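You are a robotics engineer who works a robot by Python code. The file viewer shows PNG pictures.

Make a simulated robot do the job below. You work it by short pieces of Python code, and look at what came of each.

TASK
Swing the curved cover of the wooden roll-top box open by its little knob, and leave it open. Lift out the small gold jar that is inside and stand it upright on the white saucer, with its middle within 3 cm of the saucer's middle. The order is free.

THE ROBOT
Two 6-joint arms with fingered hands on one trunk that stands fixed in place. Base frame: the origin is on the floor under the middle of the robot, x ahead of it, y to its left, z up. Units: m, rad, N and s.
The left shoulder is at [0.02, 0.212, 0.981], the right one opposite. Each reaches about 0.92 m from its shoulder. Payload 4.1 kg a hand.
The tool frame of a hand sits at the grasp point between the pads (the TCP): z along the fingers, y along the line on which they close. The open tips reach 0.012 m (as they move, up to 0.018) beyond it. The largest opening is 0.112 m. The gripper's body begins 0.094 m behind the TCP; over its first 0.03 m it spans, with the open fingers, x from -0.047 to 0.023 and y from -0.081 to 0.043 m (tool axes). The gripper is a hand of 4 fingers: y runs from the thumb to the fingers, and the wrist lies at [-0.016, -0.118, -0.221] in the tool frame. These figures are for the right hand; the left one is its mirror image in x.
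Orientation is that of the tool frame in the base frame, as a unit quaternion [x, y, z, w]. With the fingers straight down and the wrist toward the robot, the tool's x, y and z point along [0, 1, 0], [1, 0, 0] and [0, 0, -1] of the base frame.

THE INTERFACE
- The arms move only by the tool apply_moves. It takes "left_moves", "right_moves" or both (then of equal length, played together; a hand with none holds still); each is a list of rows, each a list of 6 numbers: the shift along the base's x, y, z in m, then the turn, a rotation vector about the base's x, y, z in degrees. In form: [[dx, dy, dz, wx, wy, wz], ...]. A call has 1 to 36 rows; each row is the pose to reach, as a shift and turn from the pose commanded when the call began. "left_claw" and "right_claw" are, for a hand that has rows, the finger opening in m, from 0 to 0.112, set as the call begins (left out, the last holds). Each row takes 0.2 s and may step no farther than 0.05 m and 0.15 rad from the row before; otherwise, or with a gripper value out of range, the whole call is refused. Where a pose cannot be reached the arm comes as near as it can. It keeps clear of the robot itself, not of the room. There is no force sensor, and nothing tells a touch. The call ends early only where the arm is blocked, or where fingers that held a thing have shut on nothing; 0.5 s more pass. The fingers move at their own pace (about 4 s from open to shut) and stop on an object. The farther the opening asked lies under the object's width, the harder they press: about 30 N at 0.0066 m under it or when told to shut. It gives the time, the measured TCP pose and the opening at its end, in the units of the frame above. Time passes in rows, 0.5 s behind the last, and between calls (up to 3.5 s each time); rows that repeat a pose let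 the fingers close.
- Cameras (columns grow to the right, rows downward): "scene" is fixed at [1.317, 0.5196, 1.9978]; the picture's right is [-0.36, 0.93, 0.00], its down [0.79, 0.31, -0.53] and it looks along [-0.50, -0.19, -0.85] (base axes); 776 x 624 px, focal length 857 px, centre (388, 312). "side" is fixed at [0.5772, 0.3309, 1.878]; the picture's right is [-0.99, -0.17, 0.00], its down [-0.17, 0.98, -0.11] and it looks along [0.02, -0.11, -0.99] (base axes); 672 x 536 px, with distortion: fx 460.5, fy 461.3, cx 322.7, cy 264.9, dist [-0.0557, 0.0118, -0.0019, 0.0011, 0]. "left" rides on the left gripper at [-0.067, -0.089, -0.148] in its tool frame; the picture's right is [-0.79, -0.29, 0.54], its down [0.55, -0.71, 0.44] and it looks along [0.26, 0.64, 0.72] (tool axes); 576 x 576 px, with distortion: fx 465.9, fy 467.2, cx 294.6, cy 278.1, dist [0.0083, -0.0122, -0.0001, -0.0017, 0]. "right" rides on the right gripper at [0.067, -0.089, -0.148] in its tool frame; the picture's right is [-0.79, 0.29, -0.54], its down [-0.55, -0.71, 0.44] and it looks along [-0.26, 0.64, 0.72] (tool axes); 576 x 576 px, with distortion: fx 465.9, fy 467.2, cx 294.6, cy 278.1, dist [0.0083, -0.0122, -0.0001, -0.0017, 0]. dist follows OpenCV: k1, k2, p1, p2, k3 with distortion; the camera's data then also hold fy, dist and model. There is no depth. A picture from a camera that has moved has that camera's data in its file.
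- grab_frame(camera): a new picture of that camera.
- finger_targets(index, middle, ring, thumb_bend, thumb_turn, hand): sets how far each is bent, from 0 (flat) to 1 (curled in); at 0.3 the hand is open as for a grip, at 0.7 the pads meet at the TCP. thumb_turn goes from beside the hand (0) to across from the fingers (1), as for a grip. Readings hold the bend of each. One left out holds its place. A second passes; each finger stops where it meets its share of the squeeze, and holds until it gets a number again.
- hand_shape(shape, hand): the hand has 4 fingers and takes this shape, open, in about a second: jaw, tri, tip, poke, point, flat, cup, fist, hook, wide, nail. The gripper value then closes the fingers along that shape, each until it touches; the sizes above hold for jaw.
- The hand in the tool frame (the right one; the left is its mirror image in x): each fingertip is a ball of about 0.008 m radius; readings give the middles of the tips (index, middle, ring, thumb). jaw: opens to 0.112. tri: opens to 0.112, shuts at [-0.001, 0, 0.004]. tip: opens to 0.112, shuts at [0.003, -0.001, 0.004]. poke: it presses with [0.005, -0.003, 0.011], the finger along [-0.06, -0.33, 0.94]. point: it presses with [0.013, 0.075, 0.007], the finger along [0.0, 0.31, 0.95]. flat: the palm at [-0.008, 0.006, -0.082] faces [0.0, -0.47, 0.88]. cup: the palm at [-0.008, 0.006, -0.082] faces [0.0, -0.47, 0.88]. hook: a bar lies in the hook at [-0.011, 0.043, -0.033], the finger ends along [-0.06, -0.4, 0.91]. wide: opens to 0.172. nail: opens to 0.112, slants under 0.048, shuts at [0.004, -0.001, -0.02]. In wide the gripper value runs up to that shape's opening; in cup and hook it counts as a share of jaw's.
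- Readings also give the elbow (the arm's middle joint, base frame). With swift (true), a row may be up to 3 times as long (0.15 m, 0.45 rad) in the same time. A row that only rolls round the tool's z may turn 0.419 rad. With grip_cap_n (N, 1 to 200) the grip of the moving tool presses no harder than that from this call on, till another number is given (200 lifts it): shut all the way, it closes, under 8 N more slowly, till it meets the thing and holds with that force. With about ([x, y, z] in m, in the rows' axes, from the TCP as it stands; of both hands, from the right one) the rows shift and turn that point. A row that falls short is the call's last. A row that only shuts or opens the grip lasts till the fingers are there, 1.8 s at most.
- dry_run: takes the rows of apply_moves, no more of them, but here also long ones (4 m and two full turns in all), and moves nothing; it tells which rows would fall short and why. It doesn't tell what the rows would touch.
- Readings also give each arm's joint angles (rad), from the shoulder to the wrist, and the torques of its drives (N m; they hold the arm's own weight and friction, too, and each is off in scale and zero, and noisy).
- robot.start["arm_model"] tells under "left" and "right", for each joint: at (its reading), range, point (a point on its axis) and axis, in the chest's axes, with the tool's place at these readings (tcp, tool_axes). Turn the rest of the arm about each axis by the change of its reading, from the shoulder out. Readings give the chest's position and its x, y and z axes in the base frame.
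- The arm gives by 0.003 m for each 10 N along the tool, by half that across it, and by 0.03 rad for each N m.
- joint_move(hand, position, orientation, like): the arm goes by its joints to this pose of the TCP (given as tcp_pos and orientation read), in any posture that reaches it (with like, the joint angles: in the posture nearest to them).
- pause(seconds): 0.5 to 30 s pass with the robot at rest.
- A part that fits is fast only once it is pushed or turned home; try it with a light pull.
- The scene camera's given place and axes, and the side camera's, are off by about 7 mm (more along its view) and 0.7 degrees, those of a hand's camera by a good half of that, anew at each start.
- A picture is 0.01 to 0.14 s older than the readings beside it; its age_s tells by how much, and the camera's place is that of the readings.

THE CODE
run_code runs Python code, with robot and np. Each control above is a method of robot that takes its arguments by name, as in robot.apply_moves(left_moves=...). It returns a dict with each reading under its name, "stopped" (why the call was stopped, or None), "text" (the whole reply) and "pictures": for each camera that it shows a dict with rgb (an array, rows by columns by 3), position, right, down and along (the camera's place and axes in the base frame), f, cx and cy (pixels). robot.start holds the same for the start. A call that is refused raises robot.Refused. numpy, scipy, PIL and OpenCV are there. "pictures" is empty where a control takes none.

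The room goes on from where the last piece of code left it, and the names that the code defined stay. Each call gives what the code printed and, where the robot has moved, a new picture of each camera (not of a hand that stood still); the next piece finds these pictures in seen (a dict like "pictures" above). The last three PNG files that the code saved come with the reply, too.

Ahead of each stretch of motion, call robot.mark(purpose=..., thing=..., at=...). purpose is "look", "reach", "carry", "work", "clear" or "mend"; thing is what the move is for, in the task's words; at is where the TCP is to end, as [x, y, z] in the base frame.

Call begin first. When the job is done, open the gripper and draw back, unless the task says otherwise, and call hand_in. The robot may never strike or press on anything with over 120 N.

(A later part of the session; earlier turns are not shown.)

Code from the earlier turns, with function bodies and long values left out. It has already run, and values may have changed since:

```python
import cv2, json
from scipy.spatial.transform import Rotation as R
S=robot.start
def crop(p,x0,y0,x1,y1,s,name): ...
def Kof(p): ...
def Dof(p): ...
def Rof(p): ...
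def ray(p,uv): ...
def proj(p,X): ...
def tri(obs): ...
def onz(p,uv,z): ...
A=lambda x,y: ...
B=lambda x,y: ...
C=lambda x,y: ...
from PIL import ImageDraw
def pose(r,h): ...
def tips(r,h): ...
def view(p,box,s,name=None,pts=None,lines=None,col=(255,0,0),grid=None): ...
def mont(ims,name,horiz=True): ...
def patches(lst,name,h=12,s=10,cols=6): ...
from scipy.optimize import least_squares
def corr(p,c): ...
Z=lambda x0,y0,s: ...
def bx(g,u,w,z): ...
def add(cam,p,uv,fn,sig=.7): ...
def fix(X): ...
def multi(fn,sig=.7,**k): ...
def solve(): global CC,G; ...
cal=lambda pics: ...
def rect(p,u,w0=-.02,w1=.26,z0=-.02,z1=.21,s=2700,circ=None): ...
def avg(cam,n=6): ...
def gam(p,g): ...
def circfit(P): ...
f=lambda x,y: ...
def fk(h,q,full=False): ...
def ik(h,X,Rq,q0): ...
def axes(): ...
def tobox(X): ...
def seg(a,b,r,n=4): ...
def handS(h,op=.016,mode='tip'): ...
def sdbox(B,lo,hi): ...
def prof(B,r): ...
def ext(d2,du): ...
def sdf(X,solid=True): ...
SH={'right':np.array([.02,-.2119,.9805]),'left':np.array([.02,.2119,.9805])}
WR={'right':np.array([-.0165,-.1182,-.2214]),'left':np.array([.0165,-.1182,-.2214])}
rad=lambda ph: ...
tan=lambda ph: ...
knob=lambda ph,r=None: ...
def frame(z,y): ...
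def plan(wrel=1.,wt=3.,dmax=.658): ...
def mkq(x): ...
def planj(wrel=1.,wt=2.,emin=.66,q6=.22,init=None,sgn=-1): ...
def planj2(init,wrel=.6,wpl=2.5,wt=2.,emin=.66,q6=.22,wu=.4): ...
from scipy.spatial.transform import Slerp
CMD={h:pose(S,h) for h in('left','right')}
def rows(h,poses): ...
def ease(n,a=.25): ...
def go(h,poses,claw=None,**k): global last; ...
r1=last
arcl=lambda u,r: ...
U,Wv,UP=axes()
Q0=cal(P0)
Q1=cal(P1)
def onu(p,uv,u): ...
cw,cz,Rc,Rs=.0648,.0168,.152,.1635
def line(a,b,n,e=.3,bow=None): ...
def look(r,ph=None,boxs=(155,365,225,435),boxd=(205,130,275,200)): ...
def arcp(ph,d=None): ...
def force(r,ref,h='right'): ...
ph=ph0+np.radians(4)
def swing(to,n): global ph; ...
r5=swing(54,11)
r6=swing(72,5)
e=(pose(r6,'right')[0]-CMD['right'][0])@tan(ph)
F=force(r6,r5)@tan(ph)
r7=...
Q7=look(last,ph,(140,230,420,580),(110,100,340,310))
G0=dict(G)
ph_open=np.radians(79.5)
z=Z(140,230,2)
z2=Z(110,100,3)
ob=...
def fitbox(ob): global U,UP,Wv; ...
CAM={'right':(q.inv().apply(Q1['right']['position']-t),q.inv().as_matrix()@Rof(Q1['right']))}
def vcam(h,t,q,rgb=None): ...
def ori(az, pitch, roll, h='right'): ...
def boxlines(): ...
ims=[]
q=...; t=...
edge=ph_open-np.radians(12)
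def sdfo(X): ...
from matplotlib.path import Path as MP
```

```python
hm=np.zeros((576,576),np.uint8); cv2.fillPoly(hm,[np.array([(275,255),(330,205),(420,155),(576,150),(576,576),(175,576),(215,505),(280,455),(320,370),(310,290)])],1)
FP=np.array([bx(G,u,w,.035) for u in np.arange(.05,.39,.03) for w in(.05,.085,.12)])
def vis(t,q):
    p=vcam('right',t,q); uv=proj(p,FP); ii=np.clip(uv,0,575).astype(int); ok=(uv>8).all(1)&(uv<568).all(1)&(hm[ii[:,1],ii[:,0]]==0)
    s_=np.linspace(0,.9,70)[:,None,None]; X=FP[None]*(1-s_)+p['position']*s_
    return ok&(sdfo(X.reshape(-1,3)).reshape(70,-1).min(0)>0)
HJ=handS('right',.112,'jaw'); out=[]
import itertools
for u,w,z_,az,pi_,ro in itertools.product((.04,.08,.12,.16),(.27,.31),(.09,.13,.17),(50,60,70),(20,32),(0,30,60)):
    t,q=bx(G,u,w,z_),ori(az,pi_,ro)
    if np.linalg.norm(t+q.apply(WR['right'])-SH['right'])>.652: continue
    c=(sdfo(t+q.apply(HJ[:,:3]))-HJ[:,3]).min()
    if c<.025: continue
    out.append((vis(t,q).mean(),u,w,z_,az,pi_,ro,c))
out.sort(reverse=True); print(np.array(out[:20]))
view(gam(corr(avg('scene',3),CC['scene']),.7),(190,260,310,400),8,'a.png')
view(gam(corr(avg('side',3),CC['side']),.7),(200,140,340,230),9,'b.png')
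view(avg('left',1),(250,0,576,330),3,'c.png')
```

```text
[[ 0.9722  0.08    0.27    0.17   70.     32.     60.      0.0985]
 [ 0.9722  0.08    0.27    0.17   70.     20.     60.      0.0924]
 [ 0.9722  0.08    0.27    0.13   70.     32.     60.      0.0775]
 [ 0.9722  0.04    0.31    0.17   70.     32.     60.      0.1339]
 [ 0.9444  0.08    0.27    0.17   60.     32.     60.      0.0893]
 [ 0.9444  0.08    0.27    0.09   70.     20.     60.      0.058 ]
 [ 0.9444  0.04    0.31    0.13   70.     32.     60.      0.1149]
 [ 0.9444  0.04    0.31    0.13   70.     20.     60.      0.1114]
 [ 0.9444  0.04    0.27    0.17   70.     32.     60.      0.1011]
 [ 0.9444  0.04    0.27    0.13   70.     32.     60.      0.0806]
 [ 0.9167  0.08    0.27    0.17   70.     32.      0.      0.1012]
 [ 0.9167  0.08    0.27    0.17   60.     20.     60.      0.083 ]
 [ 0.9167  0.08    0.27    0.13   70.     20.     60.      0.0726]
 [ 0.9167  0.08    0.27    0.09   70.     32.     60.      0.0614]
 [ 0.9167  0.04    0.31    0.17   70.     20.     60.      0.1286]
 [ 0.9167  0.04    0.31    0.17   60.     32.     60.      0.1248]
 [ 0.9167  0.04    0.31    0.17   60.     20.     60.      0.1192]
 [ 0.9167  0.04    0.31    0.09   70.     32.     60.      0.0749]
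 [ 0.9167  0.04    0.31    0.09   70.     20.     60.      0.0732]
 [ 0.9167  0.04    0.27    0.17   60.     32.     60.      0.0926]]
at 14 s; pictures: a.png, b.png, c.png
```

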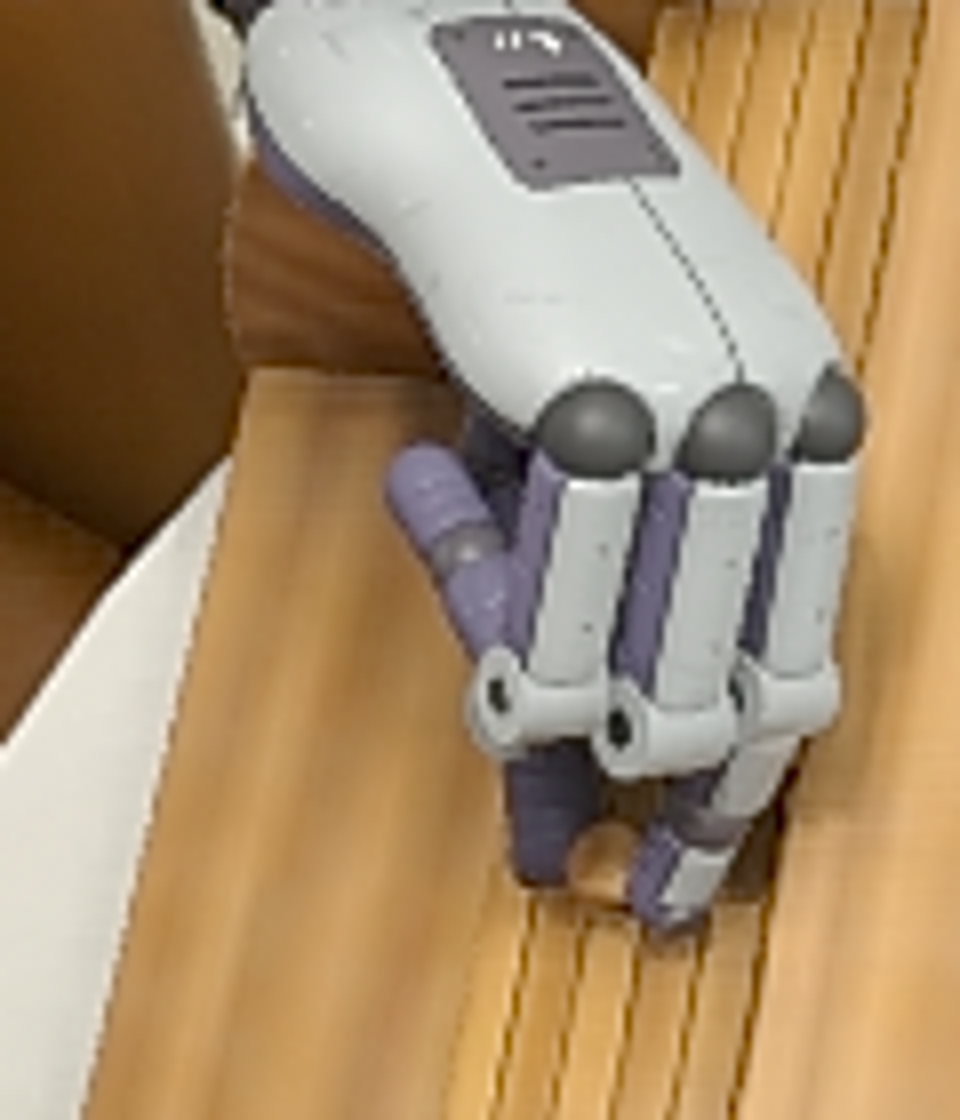

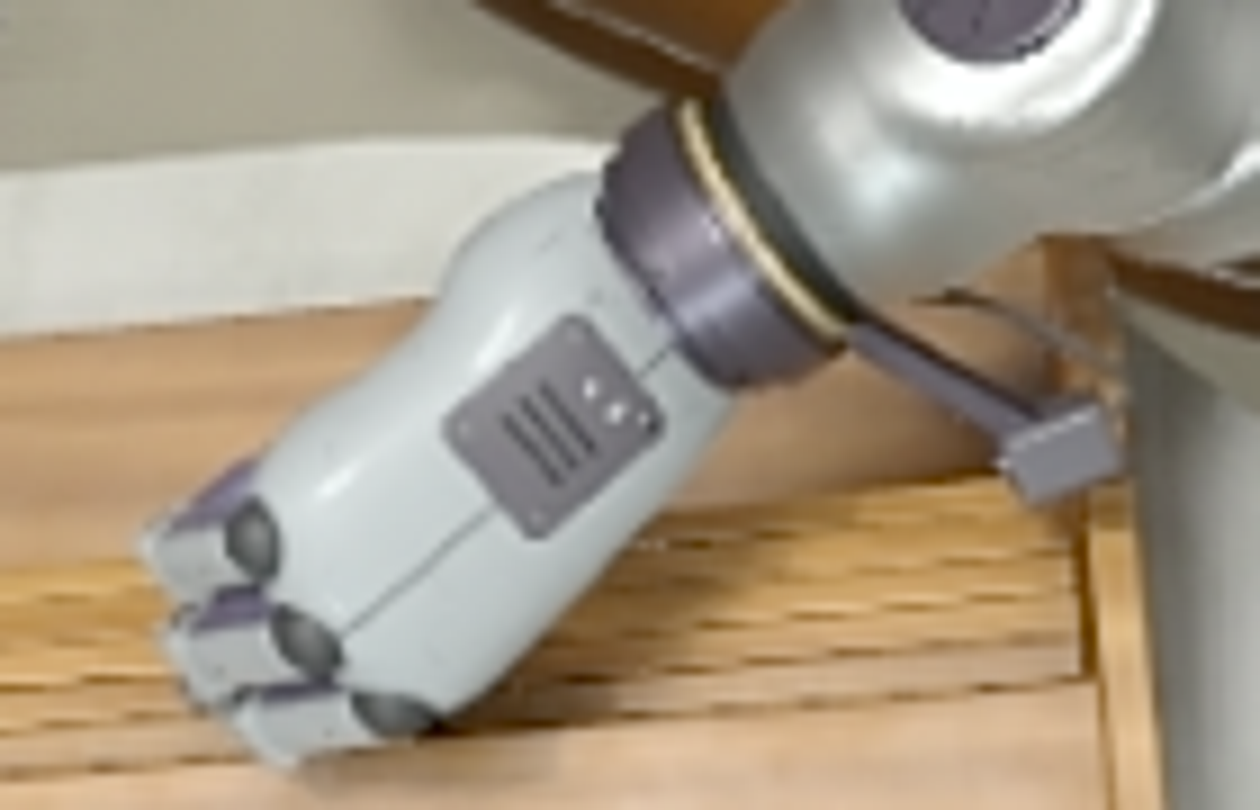

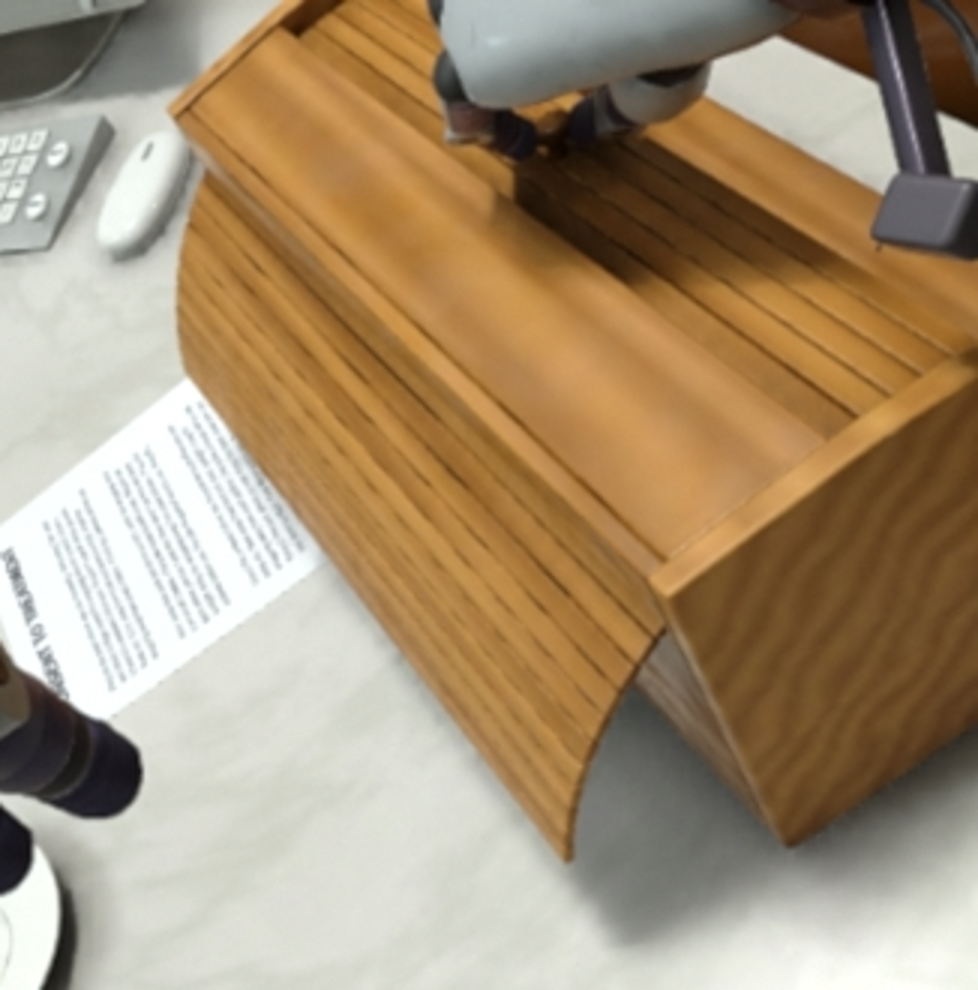

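```python
from scipy.interpolate import CubicSpline, make_interp_spline
from scipy.spatial.transform import RotationSpline
def resample(dense,vmax=.035,wmax=.13,a=.2):
    T=np.array([p[0] for p in dense]); Rr=R.concatenate([p[1] for p in dense])
    ds=np.maximum(np.linalg.norm(np.diff(T,axis=0),axis=1)/vmax,(Rr[1:]*Rr[:-1].inv()).magnitude()/wmax)+1e-6
    c=np.r_[0,np.cumsum(ds)]; n=max(2,int(np.ceil(c[-1])))
    while np.diff(np.r_[0,ease(n,a)]).max()*c[-1]>1: n+=1
    s=np.minimum(ease(n,a)*c[-1],c[-1]); sl=Slerp(c,Rr)
    return [(np.array([np.interp(x,c,T[:,k]) for k in range(3)]),sl(x)) for x in s]
def bez(ps,n=80):
    out=[]
    for s in np.linspace(0,1,n):
        L=list(ps)
        while len(L)>1: L=[(a[0]*(1-s)+b[0]*s,R.from_rotvec(s*(b[1]*a[1].inv()).as_rotvec())*a[1]) for a,b in zip(L,L[1:])]
        out.append(L[0])
    return out
def check(h,path,Hs,q0=None,f=None):
    q0=np.array(last[h+'_joint angles']) if q0 is None else q0; cs=[];es=[];dq=[]
    for t,q in path:
        qn,e=ik(h,t,q,q0); dq.append(np.abs(qn-q0).max()); q0=qn; c=((f or sdfo)(t+q.apply(Hs[:,:3]))-Hs[:,3]); cs.append(c.min()); es.append(e)
        print(np.round(tobox(t)[0],3),'clr',round(c.min(),3),c.argmin(),np.round(q0,2),round(e,4))
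    return min(cs),max(es),max(dq),q0
t0,q0=CMD['right']; vp=(bx(G,.10,.26,.16),ori(60,28,45))
path=resample(bez([(t0,q0),(t0+.07*UP-.04*U+.02*Wv,q0),(bx(G,.12,.21,.23),ori(52,26,15)),vp]))
c,e,dq,_=check('right',path,handS('right',.03))
d=robot.dry_run(right_moves=rows('right',path))['text']; print(c,e,dq,d)
if c>.008 and e<.001 and dq<.4 and d.startswith('every'):
    robot.mark(purpose='clear',thing='little knob of the roll-top cover',at=[float(v) for v in path[3][0]])
    go('right',[CMD['right']],claw=.026)
    robot.mark(purpose='reach',thing='small gold jar',at=[float(v) for v in vp[0]])
    r8=go('right',path,claw=.085)
```

```text
[0.21  0.097 0.191] clr 0.018 25 [-0.35  1.32  0.    0.79 -1.63 -0.18  0.61] 0.0
[0.195 0.109 0.209] clr 0.036 31 [-0.36  1.21  0.    0.94 -1.39 -0.18  0.42] 0.0
[0.176 0.13  0.221] clr 0.054 31 [-0.33  1.12  0.    1.07 -1.34 -0.22  0.48] 0.0
[0.162 0.149 0.225] clr 0.068 25 [-0.29  1.06  0.    1.15 -1.38 -0.26  0.62] 0.0
[0.15  0.166 0.223] clr 0.077 25 [-0.25  1.03  0.    1.19 -1.43 -0.31  0.77] 0.0
[0.139 0.183 0.219] clr 0.086 25 [-0.2   1.01  0.    1.23 -1.49 -0.36  0.92] 0.0
[0.13  0.199 0.212] clr 0.092 31 [-0.15  1.    0.    1.25 -1.54 -0.41  1.07] 0.0
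[0.121 0.215 0.203] clr 0.098 31 [-0.1   1.    0.    1.25 -1.6  -0.46  1.21] 0.0
[0.113 0.23  0.192] clr 0.099 25 [-0.06  1.    0.    1.25 -1.66 -0.5   1.36] 0.0
[0.106 0.245 0.178] clr 0.096 25 [-0.01  1.02  0.    1.23 -1.72 -0.55  1.52] 0.0
[0.102 0.256 0.166] clr 0.094 25 [ 0.03  1.04  0.    1.21 -1.78 -0.58  1.64] 0.0
[0.1  0.26 0.16] clr 0.094 25 [ 0.04  1.06  0.    1.19 -1.81 -0.6   1.7 ] 0.0
0.018332137739035616 6.163200853808021e-09 0.2384809689417431 every row is in reach
right fingertips at the last pose, as now bent (base frame): [[0.758, -0.036, 0.91], [0.737, -0.097, 0.935], [0.74, -0.115, 0.93], [0.739, -0.049, 0.899]]
stopped None t 15.9 tcp [0.8202 0.1432 0.928 ] err [-0.0003  0.001  -0.0004] [ 0.12 -0.28  0.26] w 0.0296
 q [-0.326, 1.381, 0.0, 0.679, -1.85, -0.209, 0.819] tau [-8.74, -28.63, -0.18, -7.07, 0.11, 0.02, 0.1]
 tips [[0.0087, 0.0201, 0.0045], [-0.0112, -0.0157, -0.0358], [-0.027, -0.0225, -0.0465], [-0.0014, -0.024, 0.0024]] [0.61, 0.92, 0.94, 0.57, 1.0]
stopped None t 18.8 tcp [ 0.7517 -0.0478  0.9065] err [-0.0012  0.0005 -0.0002] [0.33 0.28 0.14] w 0.0864
 q [0.044, 1.059, 0.0, 1.19, -1.803, -0.604, 1.698] tau [-9.98, -27.51, 0.2, -7.66, 0.42, -0.91, 0.03]
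 tips [[0.0113, 0.0491, 0.0055], [-0.0111, -0.0162, -0.0358], [-0.027, -0.0225, -0.0465], [-0.0004, -0.0529, 0.0028]] [0.4, 0.91, 0.94, 0.4, 0.99]
at 19 s; pictures: scene, right, side
```

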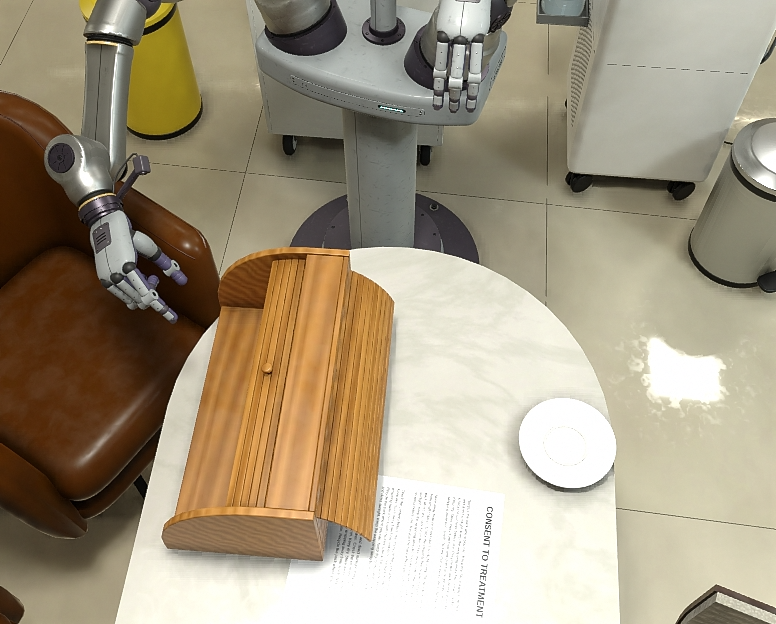

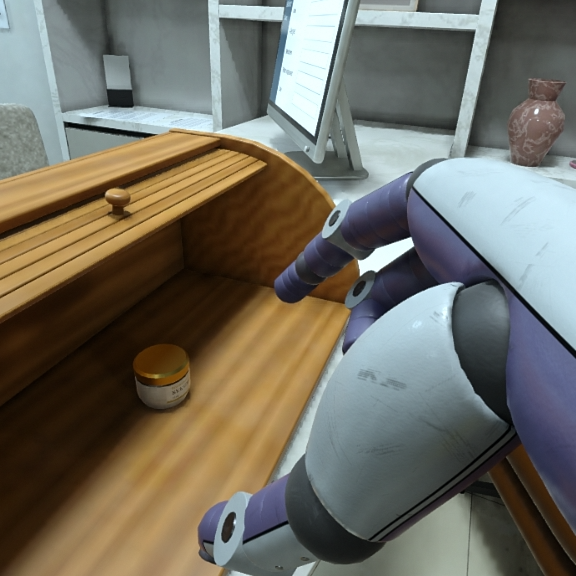

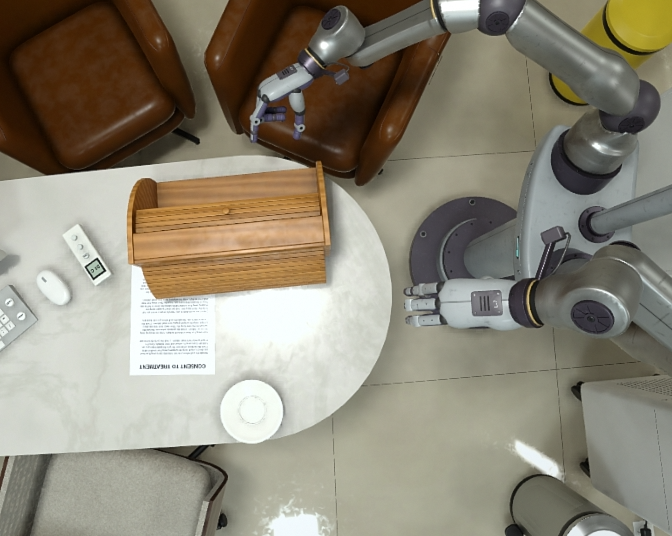

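```python
P8={k:avg(k,4) for k in('right','scene','side')}; Q8=cal(P8)
view(gam(Q8['right'],.7),(120,330,205,420),12,'a.png')
view(gam(Q8['right'],.8),(0,100,400,576),3,'b.png',lines=boxlines(),pts=[knob(ph_open)])
print(tri([(Q8['right'],(117,196)),(Q8['scene'],(266.5,368)),(Q8['side'],(225,211))]),knob(ph_open))
```

```text
(array([0.8202, 0.1441, 0.9234]), [[0.9, -0.4], [0.7, 0.2], [0.2, -0.3]]) [0.8195 0.1413 0.9243]
at 19 s; pictures: a.png, b.png
```

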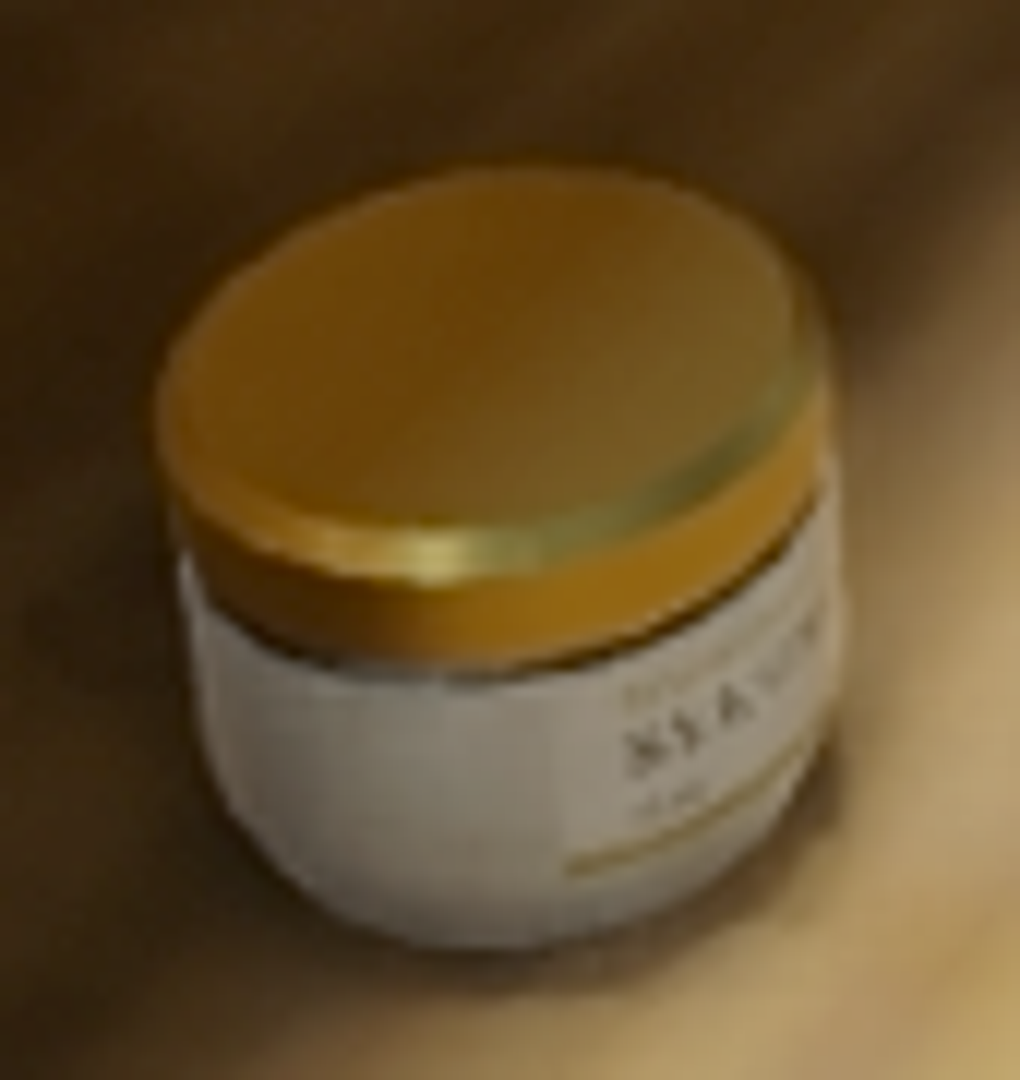

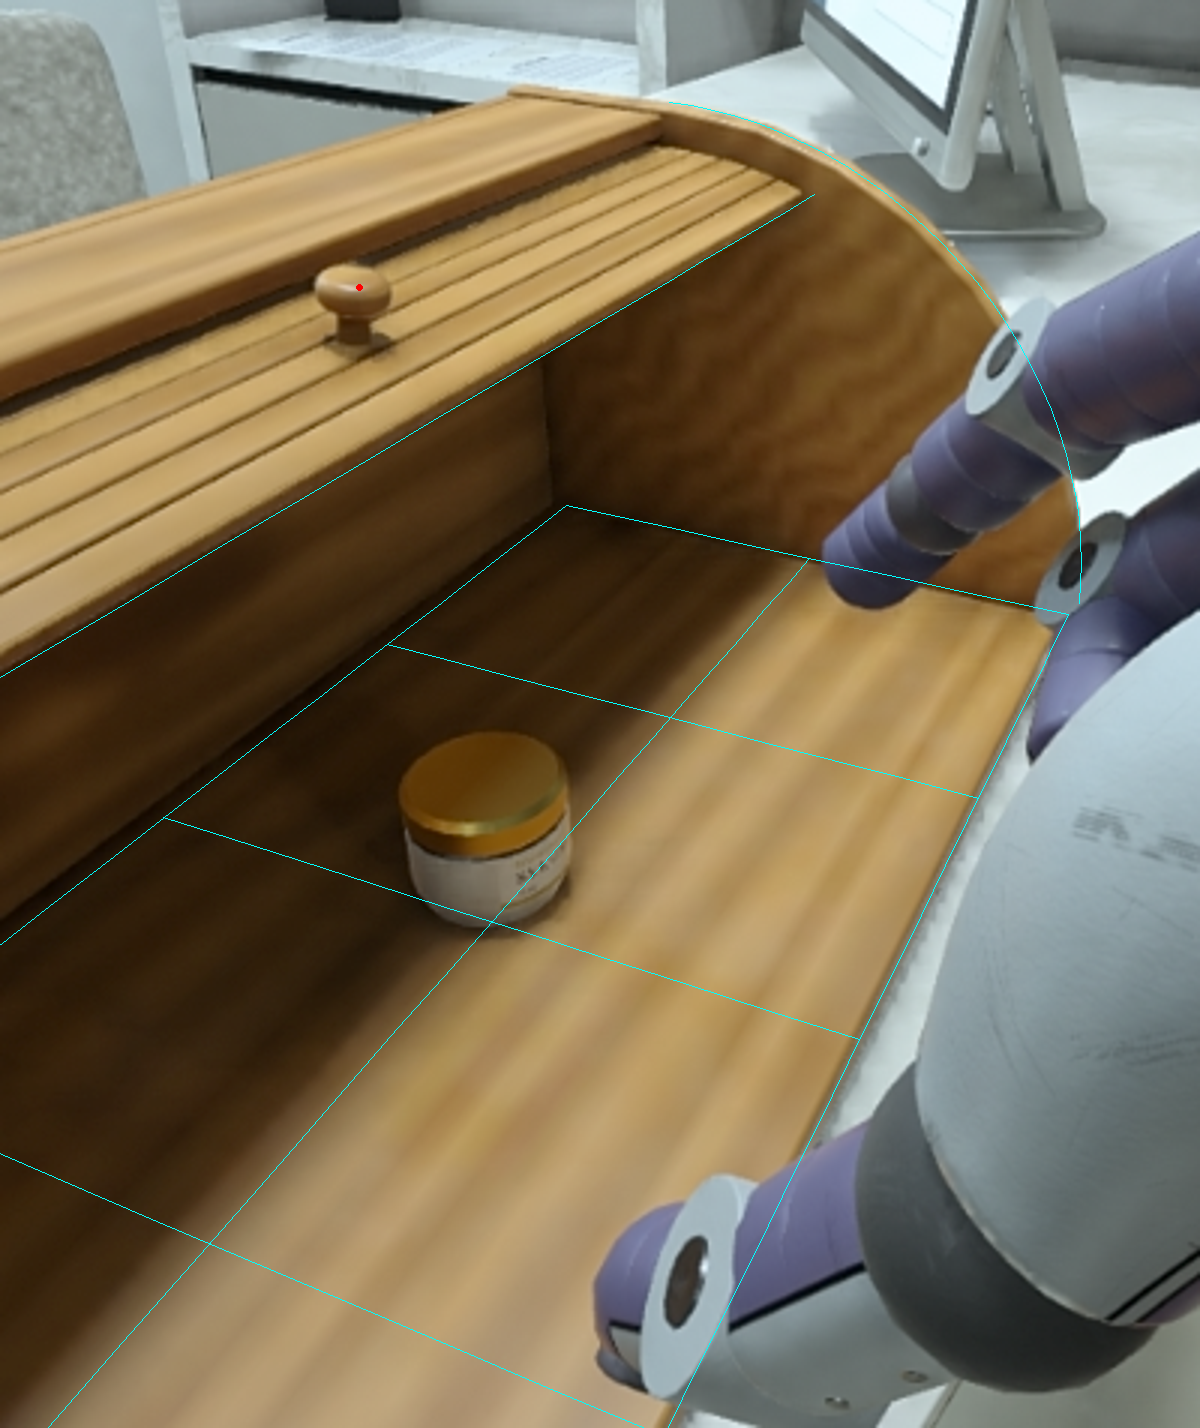

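```python
def circ(c,r,z,n=72): a=np.linspace(0,2*np.pi,n); return np.stack([c[0]+r*np.cos(a),c[1]+r*np.sin(a),z+0*a],1)
def jarrings(c,r,h,zb): return [circ(c,r-.003,zb),circ(c,r-.001,zb+.0015),circ(c,r,zb+.005),circ(c,r,zb+h-.002),circ(c,r-.0012,zb+h)]
def silres(p,pts,rings):
    hull=cv2.convexHull(proj(p,np.vstack(rings)).astype(np.float32)*100)
    return [cv2.pointPolygonTest(hull,(float(u*100),float(v*100)),True)/100 for u,v in pts]
z=Z(120,330,12)
sil=[z(*a) for a in [(155,420),(200,305),(300,222),(420,172),(560,155),(700,182),(790,250),(830,350),(843,600),(820,745),(740,850),(620,925),(490,950),(370,928),(270,855),(205,740),(180,560)]]
zf=G['zt']+.011
s=least_squares(lambda x:silres(Q8['right'],sil,jarrings(x[:2],x[2],x[3],zf)),[*bx(G,.215,.11,0)[:2],.022,.035],diff_step=1e-3)
JC,JR,JH=s.x[:2],s.x[2],s.x[3]; print(s.x,np.round(s.fun,1),tobox([*JC,zf]))
view(gam(Q8['right'],.7),(120,330,205,420),8,'a.png',lines=jarrings(JC,JR,JH,zf))
print(np.linalg.norm(np.r_[JC,zf+.02]-SH['right']),np.linalg.norm(np.r_[JC,zf+.02]-SH['left']))
SC=np.array([G['sx'],G['sy'],G['zt']+G['sz']]); print(SC,np.linalg.norm(SC-SH['right']),np.linalg.norm(SC-SH['left']))
```

```text
[0.8246 0.1257 0.0211 0.0356] [-0.3  0.   0.2  0.  -0.1 -0.1 -0.1 -0.6  0.1  0.8  0.6 -0.5 -0.7 -0.   0.9 -0.3 -0. ] [[0.215 0.111 0.011]]
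0.8957891973290978 0.8341930373845214
[0.7052 0.5764 0.7488] 1.0698352589390756 0.8099220006113372
at 19 s; pictures: a.png
```

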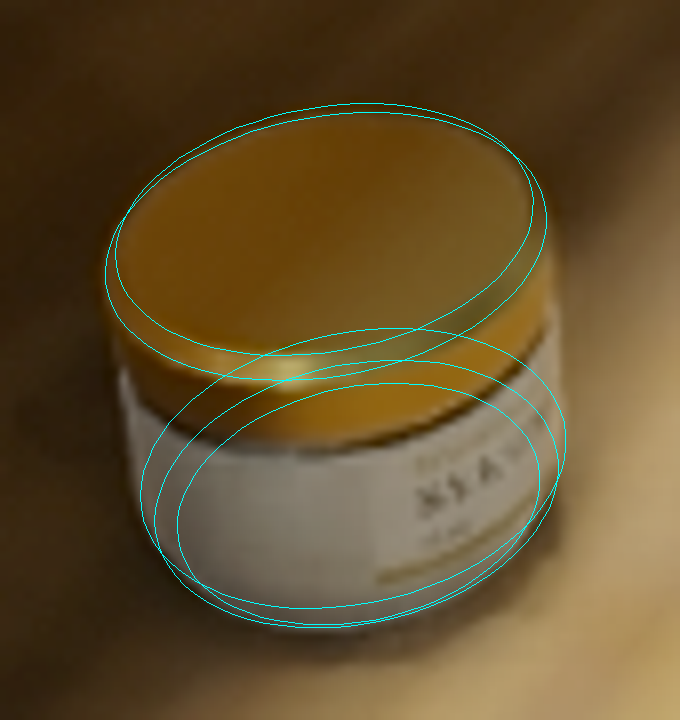

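```python
def wristview(p,r,h,half=55,s=6):
    X,M,pts,ax=fk(h,r[h+'_joint angles'],True); c=pts[5]; u,v=proj(p,c)[0].astype(int)
    ps=[c+ax[5]*k for k in(-.06,-.04,-.02,0,.02,.04,.06,.065)]
    n=ax[5]; a=np.cross(n,ax[4]); a/=np.linalg.norm(a); b=np.cross(n,a); th=np.linspace(0,6.283,40)[:,None]
    ls=[[pts[4],c],[c,pts[6]]]+[c+n*k+.035*(a*np.cos(th)+b*np.sin(th)) for k in(-.05,.05)]
    return view(p,(u-half,v-half,u+half,v+half),s,pts=ps,lines=ls)
mont([wristview(Q1['side'],r1,'right',60),wristview(Q1['scene'],r1,'right',60)],'a.png')
mont([wristview(Q8['side'],r8,'right',60),wristview(Q8['scene'],r8,'right',60)],'b.png')
mont([wristview(Q7['side'],r7,'right',60),wristview(Q0['side'],S,'left',90,4)],'c.png')
for h in('right','left'):
    X,M,pts,ax=fk(h,S[h+'_joint angles'],True); d=pts[5]-pts[4]; print(d@ax[4],d@ax[5],d@np.cross(ax[4],ax[5]))
```

```text
0.19091186 -0.06255445000000008 -2.0740799995568893e-07
-0.19095534000000003 0.06262772999999991 -2.7316758000116024e-05
at 19 s; pictures: a.png, b.png, c.png
```

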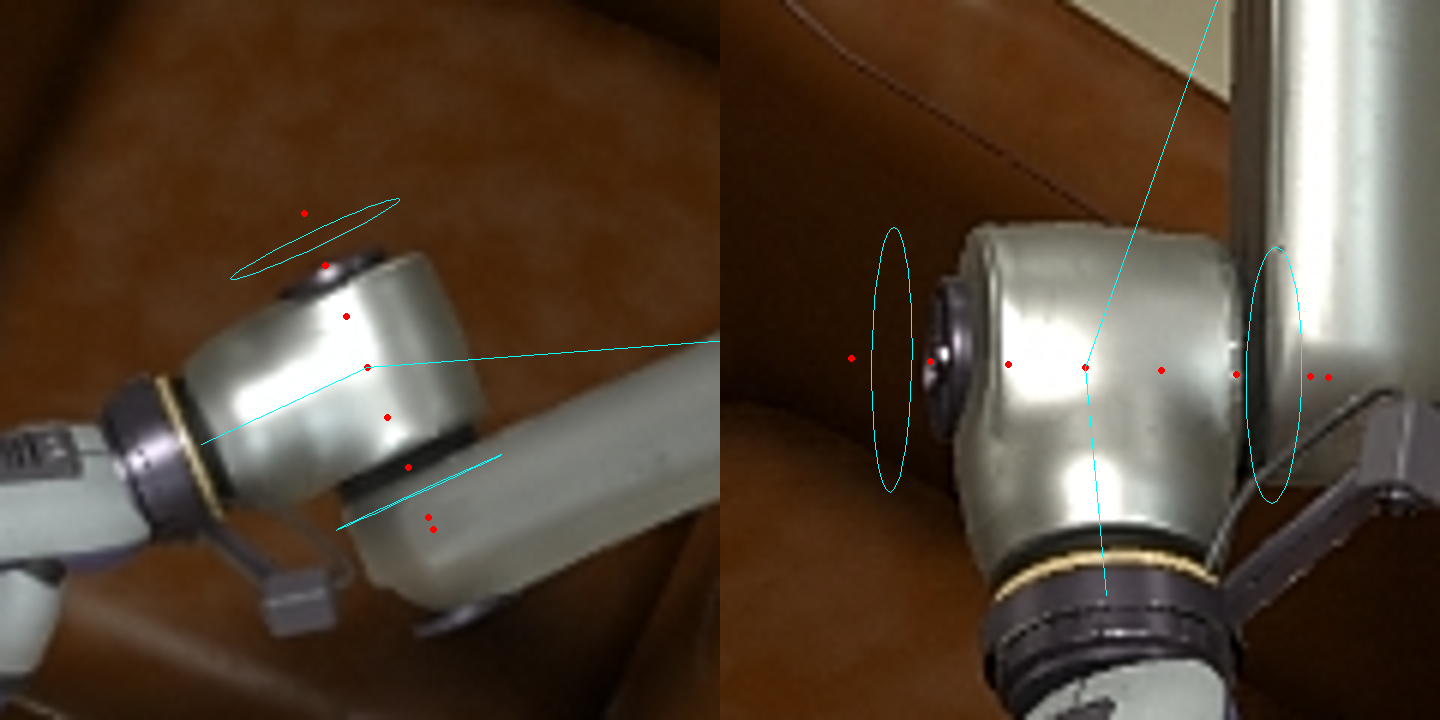

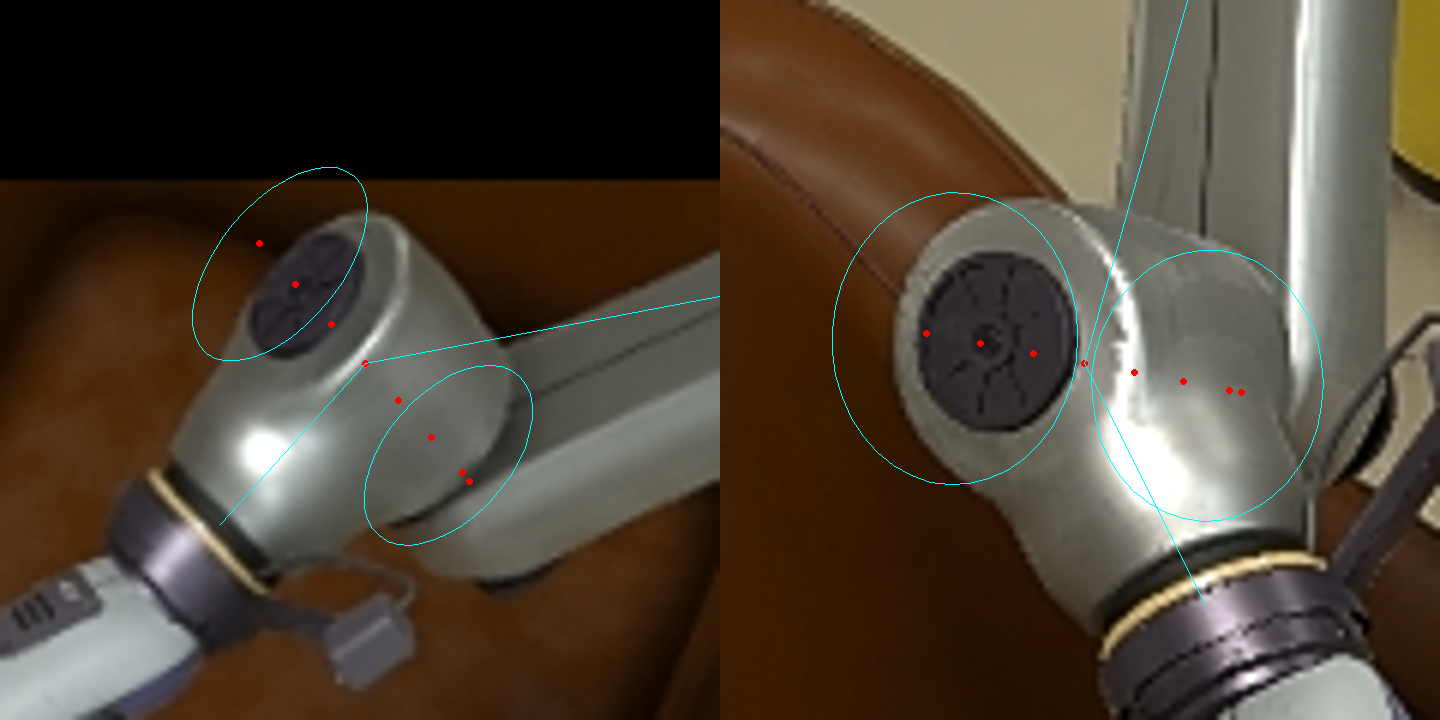

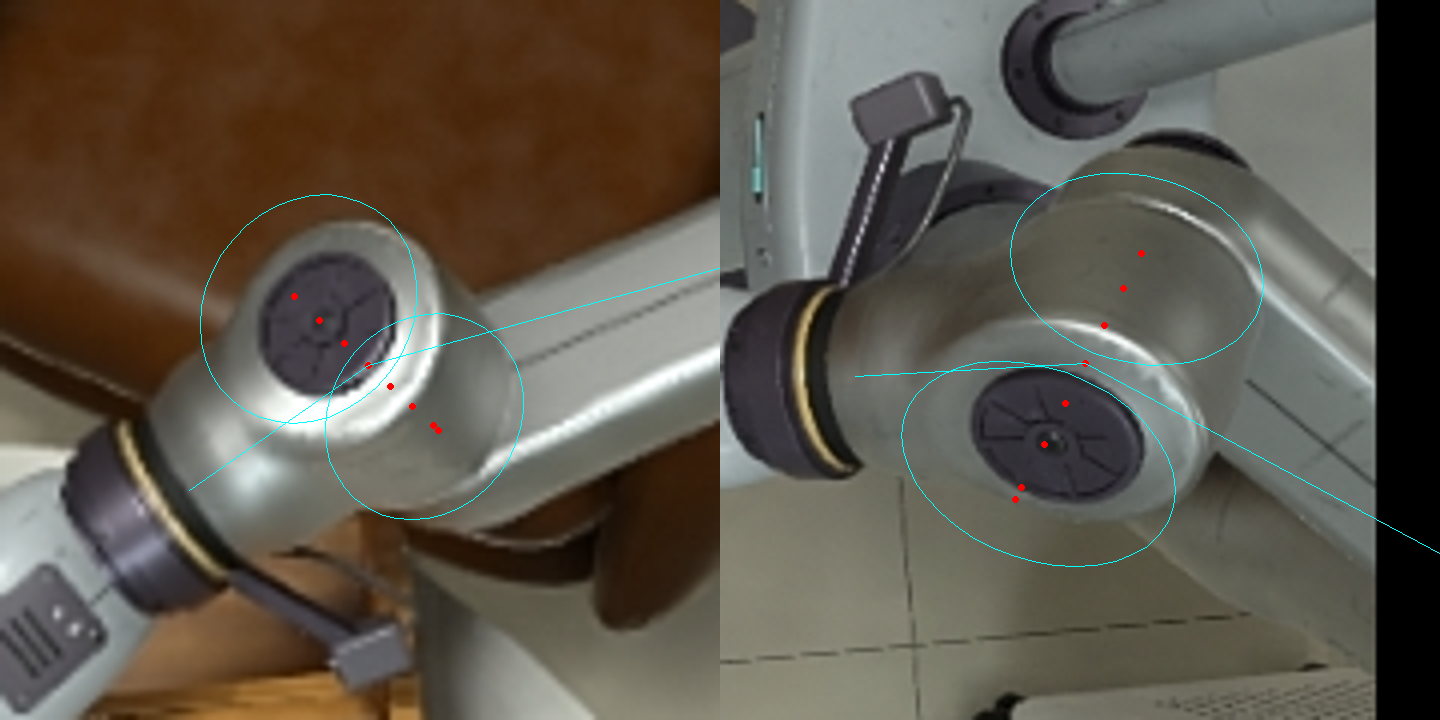

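```python
def handS2(h,op=.06,mode='tip'):
    y=op/2+.008; k=op/.112; s=[]
    for x in(-.033,-.015,.004): s+=seg((x,-.04,-.124),(x,.018,-.09),.019,4)
    s+=seg((-.0165,-.052,-.137),(-.0165,-.095,-.19),.034,5)
    s+=seg((.003,-.027,-.095),(.002,-.033-.017*k,-.058),.017,3)+seg((.001,-.033-.018*k,-.045),(0,-y-.013*(1-k),-.018),.0115,3)+[(0,-y,.003,.009)]
    n={'tip':1,'tri':2,'jaw':3}[mode]
    for i,(a,b) in enumerate([(.012,.009),(-.012,-.011),(-.037,-.032)]):
        if i<n: s+=seg((a,.026,-.078),(a,.026+.032*k,-.035),.0115,3)+seg((a,.026+.032*k,-.035),(b,y,.004),.0085,4)
        else: s+=seg((a,.026,-.078),(a,.02,-.028),.0115,3)+seg((a,.02,-.028),((a+b)/2+.002,-.018,-.04),.0085,4)
    s+=[(.072,-.1,-.161,.021)]+seg((.015,-.075,-.165),(.06,-.095,-.162),.006,4)
    s=np.array(s)
    if h=='left': s[:,0]*=-1
    return s
TH8=np.linspace(0,2*np.pi,8,endpoint=False)[:,None]
def armS(h,q,Hs):
    X,M,pts,ax=fk(h,q,True); c=pts[5]; n=ax[5]*(1 if h=='right' else -1); f=ax[4]*(1 if h=='right' else -1); b=np.cross(n,f)
    ring=f*np.cos(TH8)+b*np.sin(TH8)
    P=[X+Hs[:,:3]@M.T,c-n*.024+.022*ring,c+n*.024+.022*ring,c[None],c+n*.084+.018*ring,c+n*.067-f*np.linspace(0,.2,9)[:,None],np.linspace(pts[4],pts[3],3)]
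    r=np.r_[Hs[:,3],[.016]*16,.039,[.016]*8,[.037]*9,[.045]*3]
    return np.vstack(P),r,X,M
def drawS(p,box,s,P,r):
    im=view(p,box,s); d=ImageDraw.Draw(im); uv=proj(p,P); dz=(P-p['position'])@p['along']
    for (u,v),rr in zip(uv,r*p['f']/dz*s):
        u,v=(u+.5-box[0])*s,(v+.5-box[1])*s; d.ellipse((u-rr,v-rr,u+rr,v+rr),outline=(0,255,255))
    return im
P,r_,_,_=armS('right',r8['right_joint angles'],handS2('right',.086))
mont([drawS(Q8['scene'],(30,110,210,340),4,P,r_),drawS(Q8['side'],(240,0,400,160),5,P,r_)],'a.png')
P,r_,_,_=armS('right',r1['right_joint angles'],handS2('right',.041))
mont([drawS(Q1['scene'],(80,190,220,410),4,P,r_),drawS(Q1['side'],(210,50,370,170),6,P,r_)],'b.png')
P,r_,_,_=armS('right',r7['right_joint angles'],handS2('right',.01)); c=sdfo(P)-r_; print(np.round(c[-42:],3))
```

```text
[0.021 0.093 0.078 0.062 0.047 0.141 0.147 0.154 0.157 0.155 0.149 0.142 0.138 0.097 0.104 0.113 0.117 0.115 0.107 0.099 0.094 0.103 0.047 0.055 0.063 0.069
 0.069 0.062 0.051 0.045 0.048 0.064 0.082 0.103 0.125 0.148 0.171 0.195 0.218 0.203 0.242 0.262]
at 19 s; pictures: a.png, b.png
```

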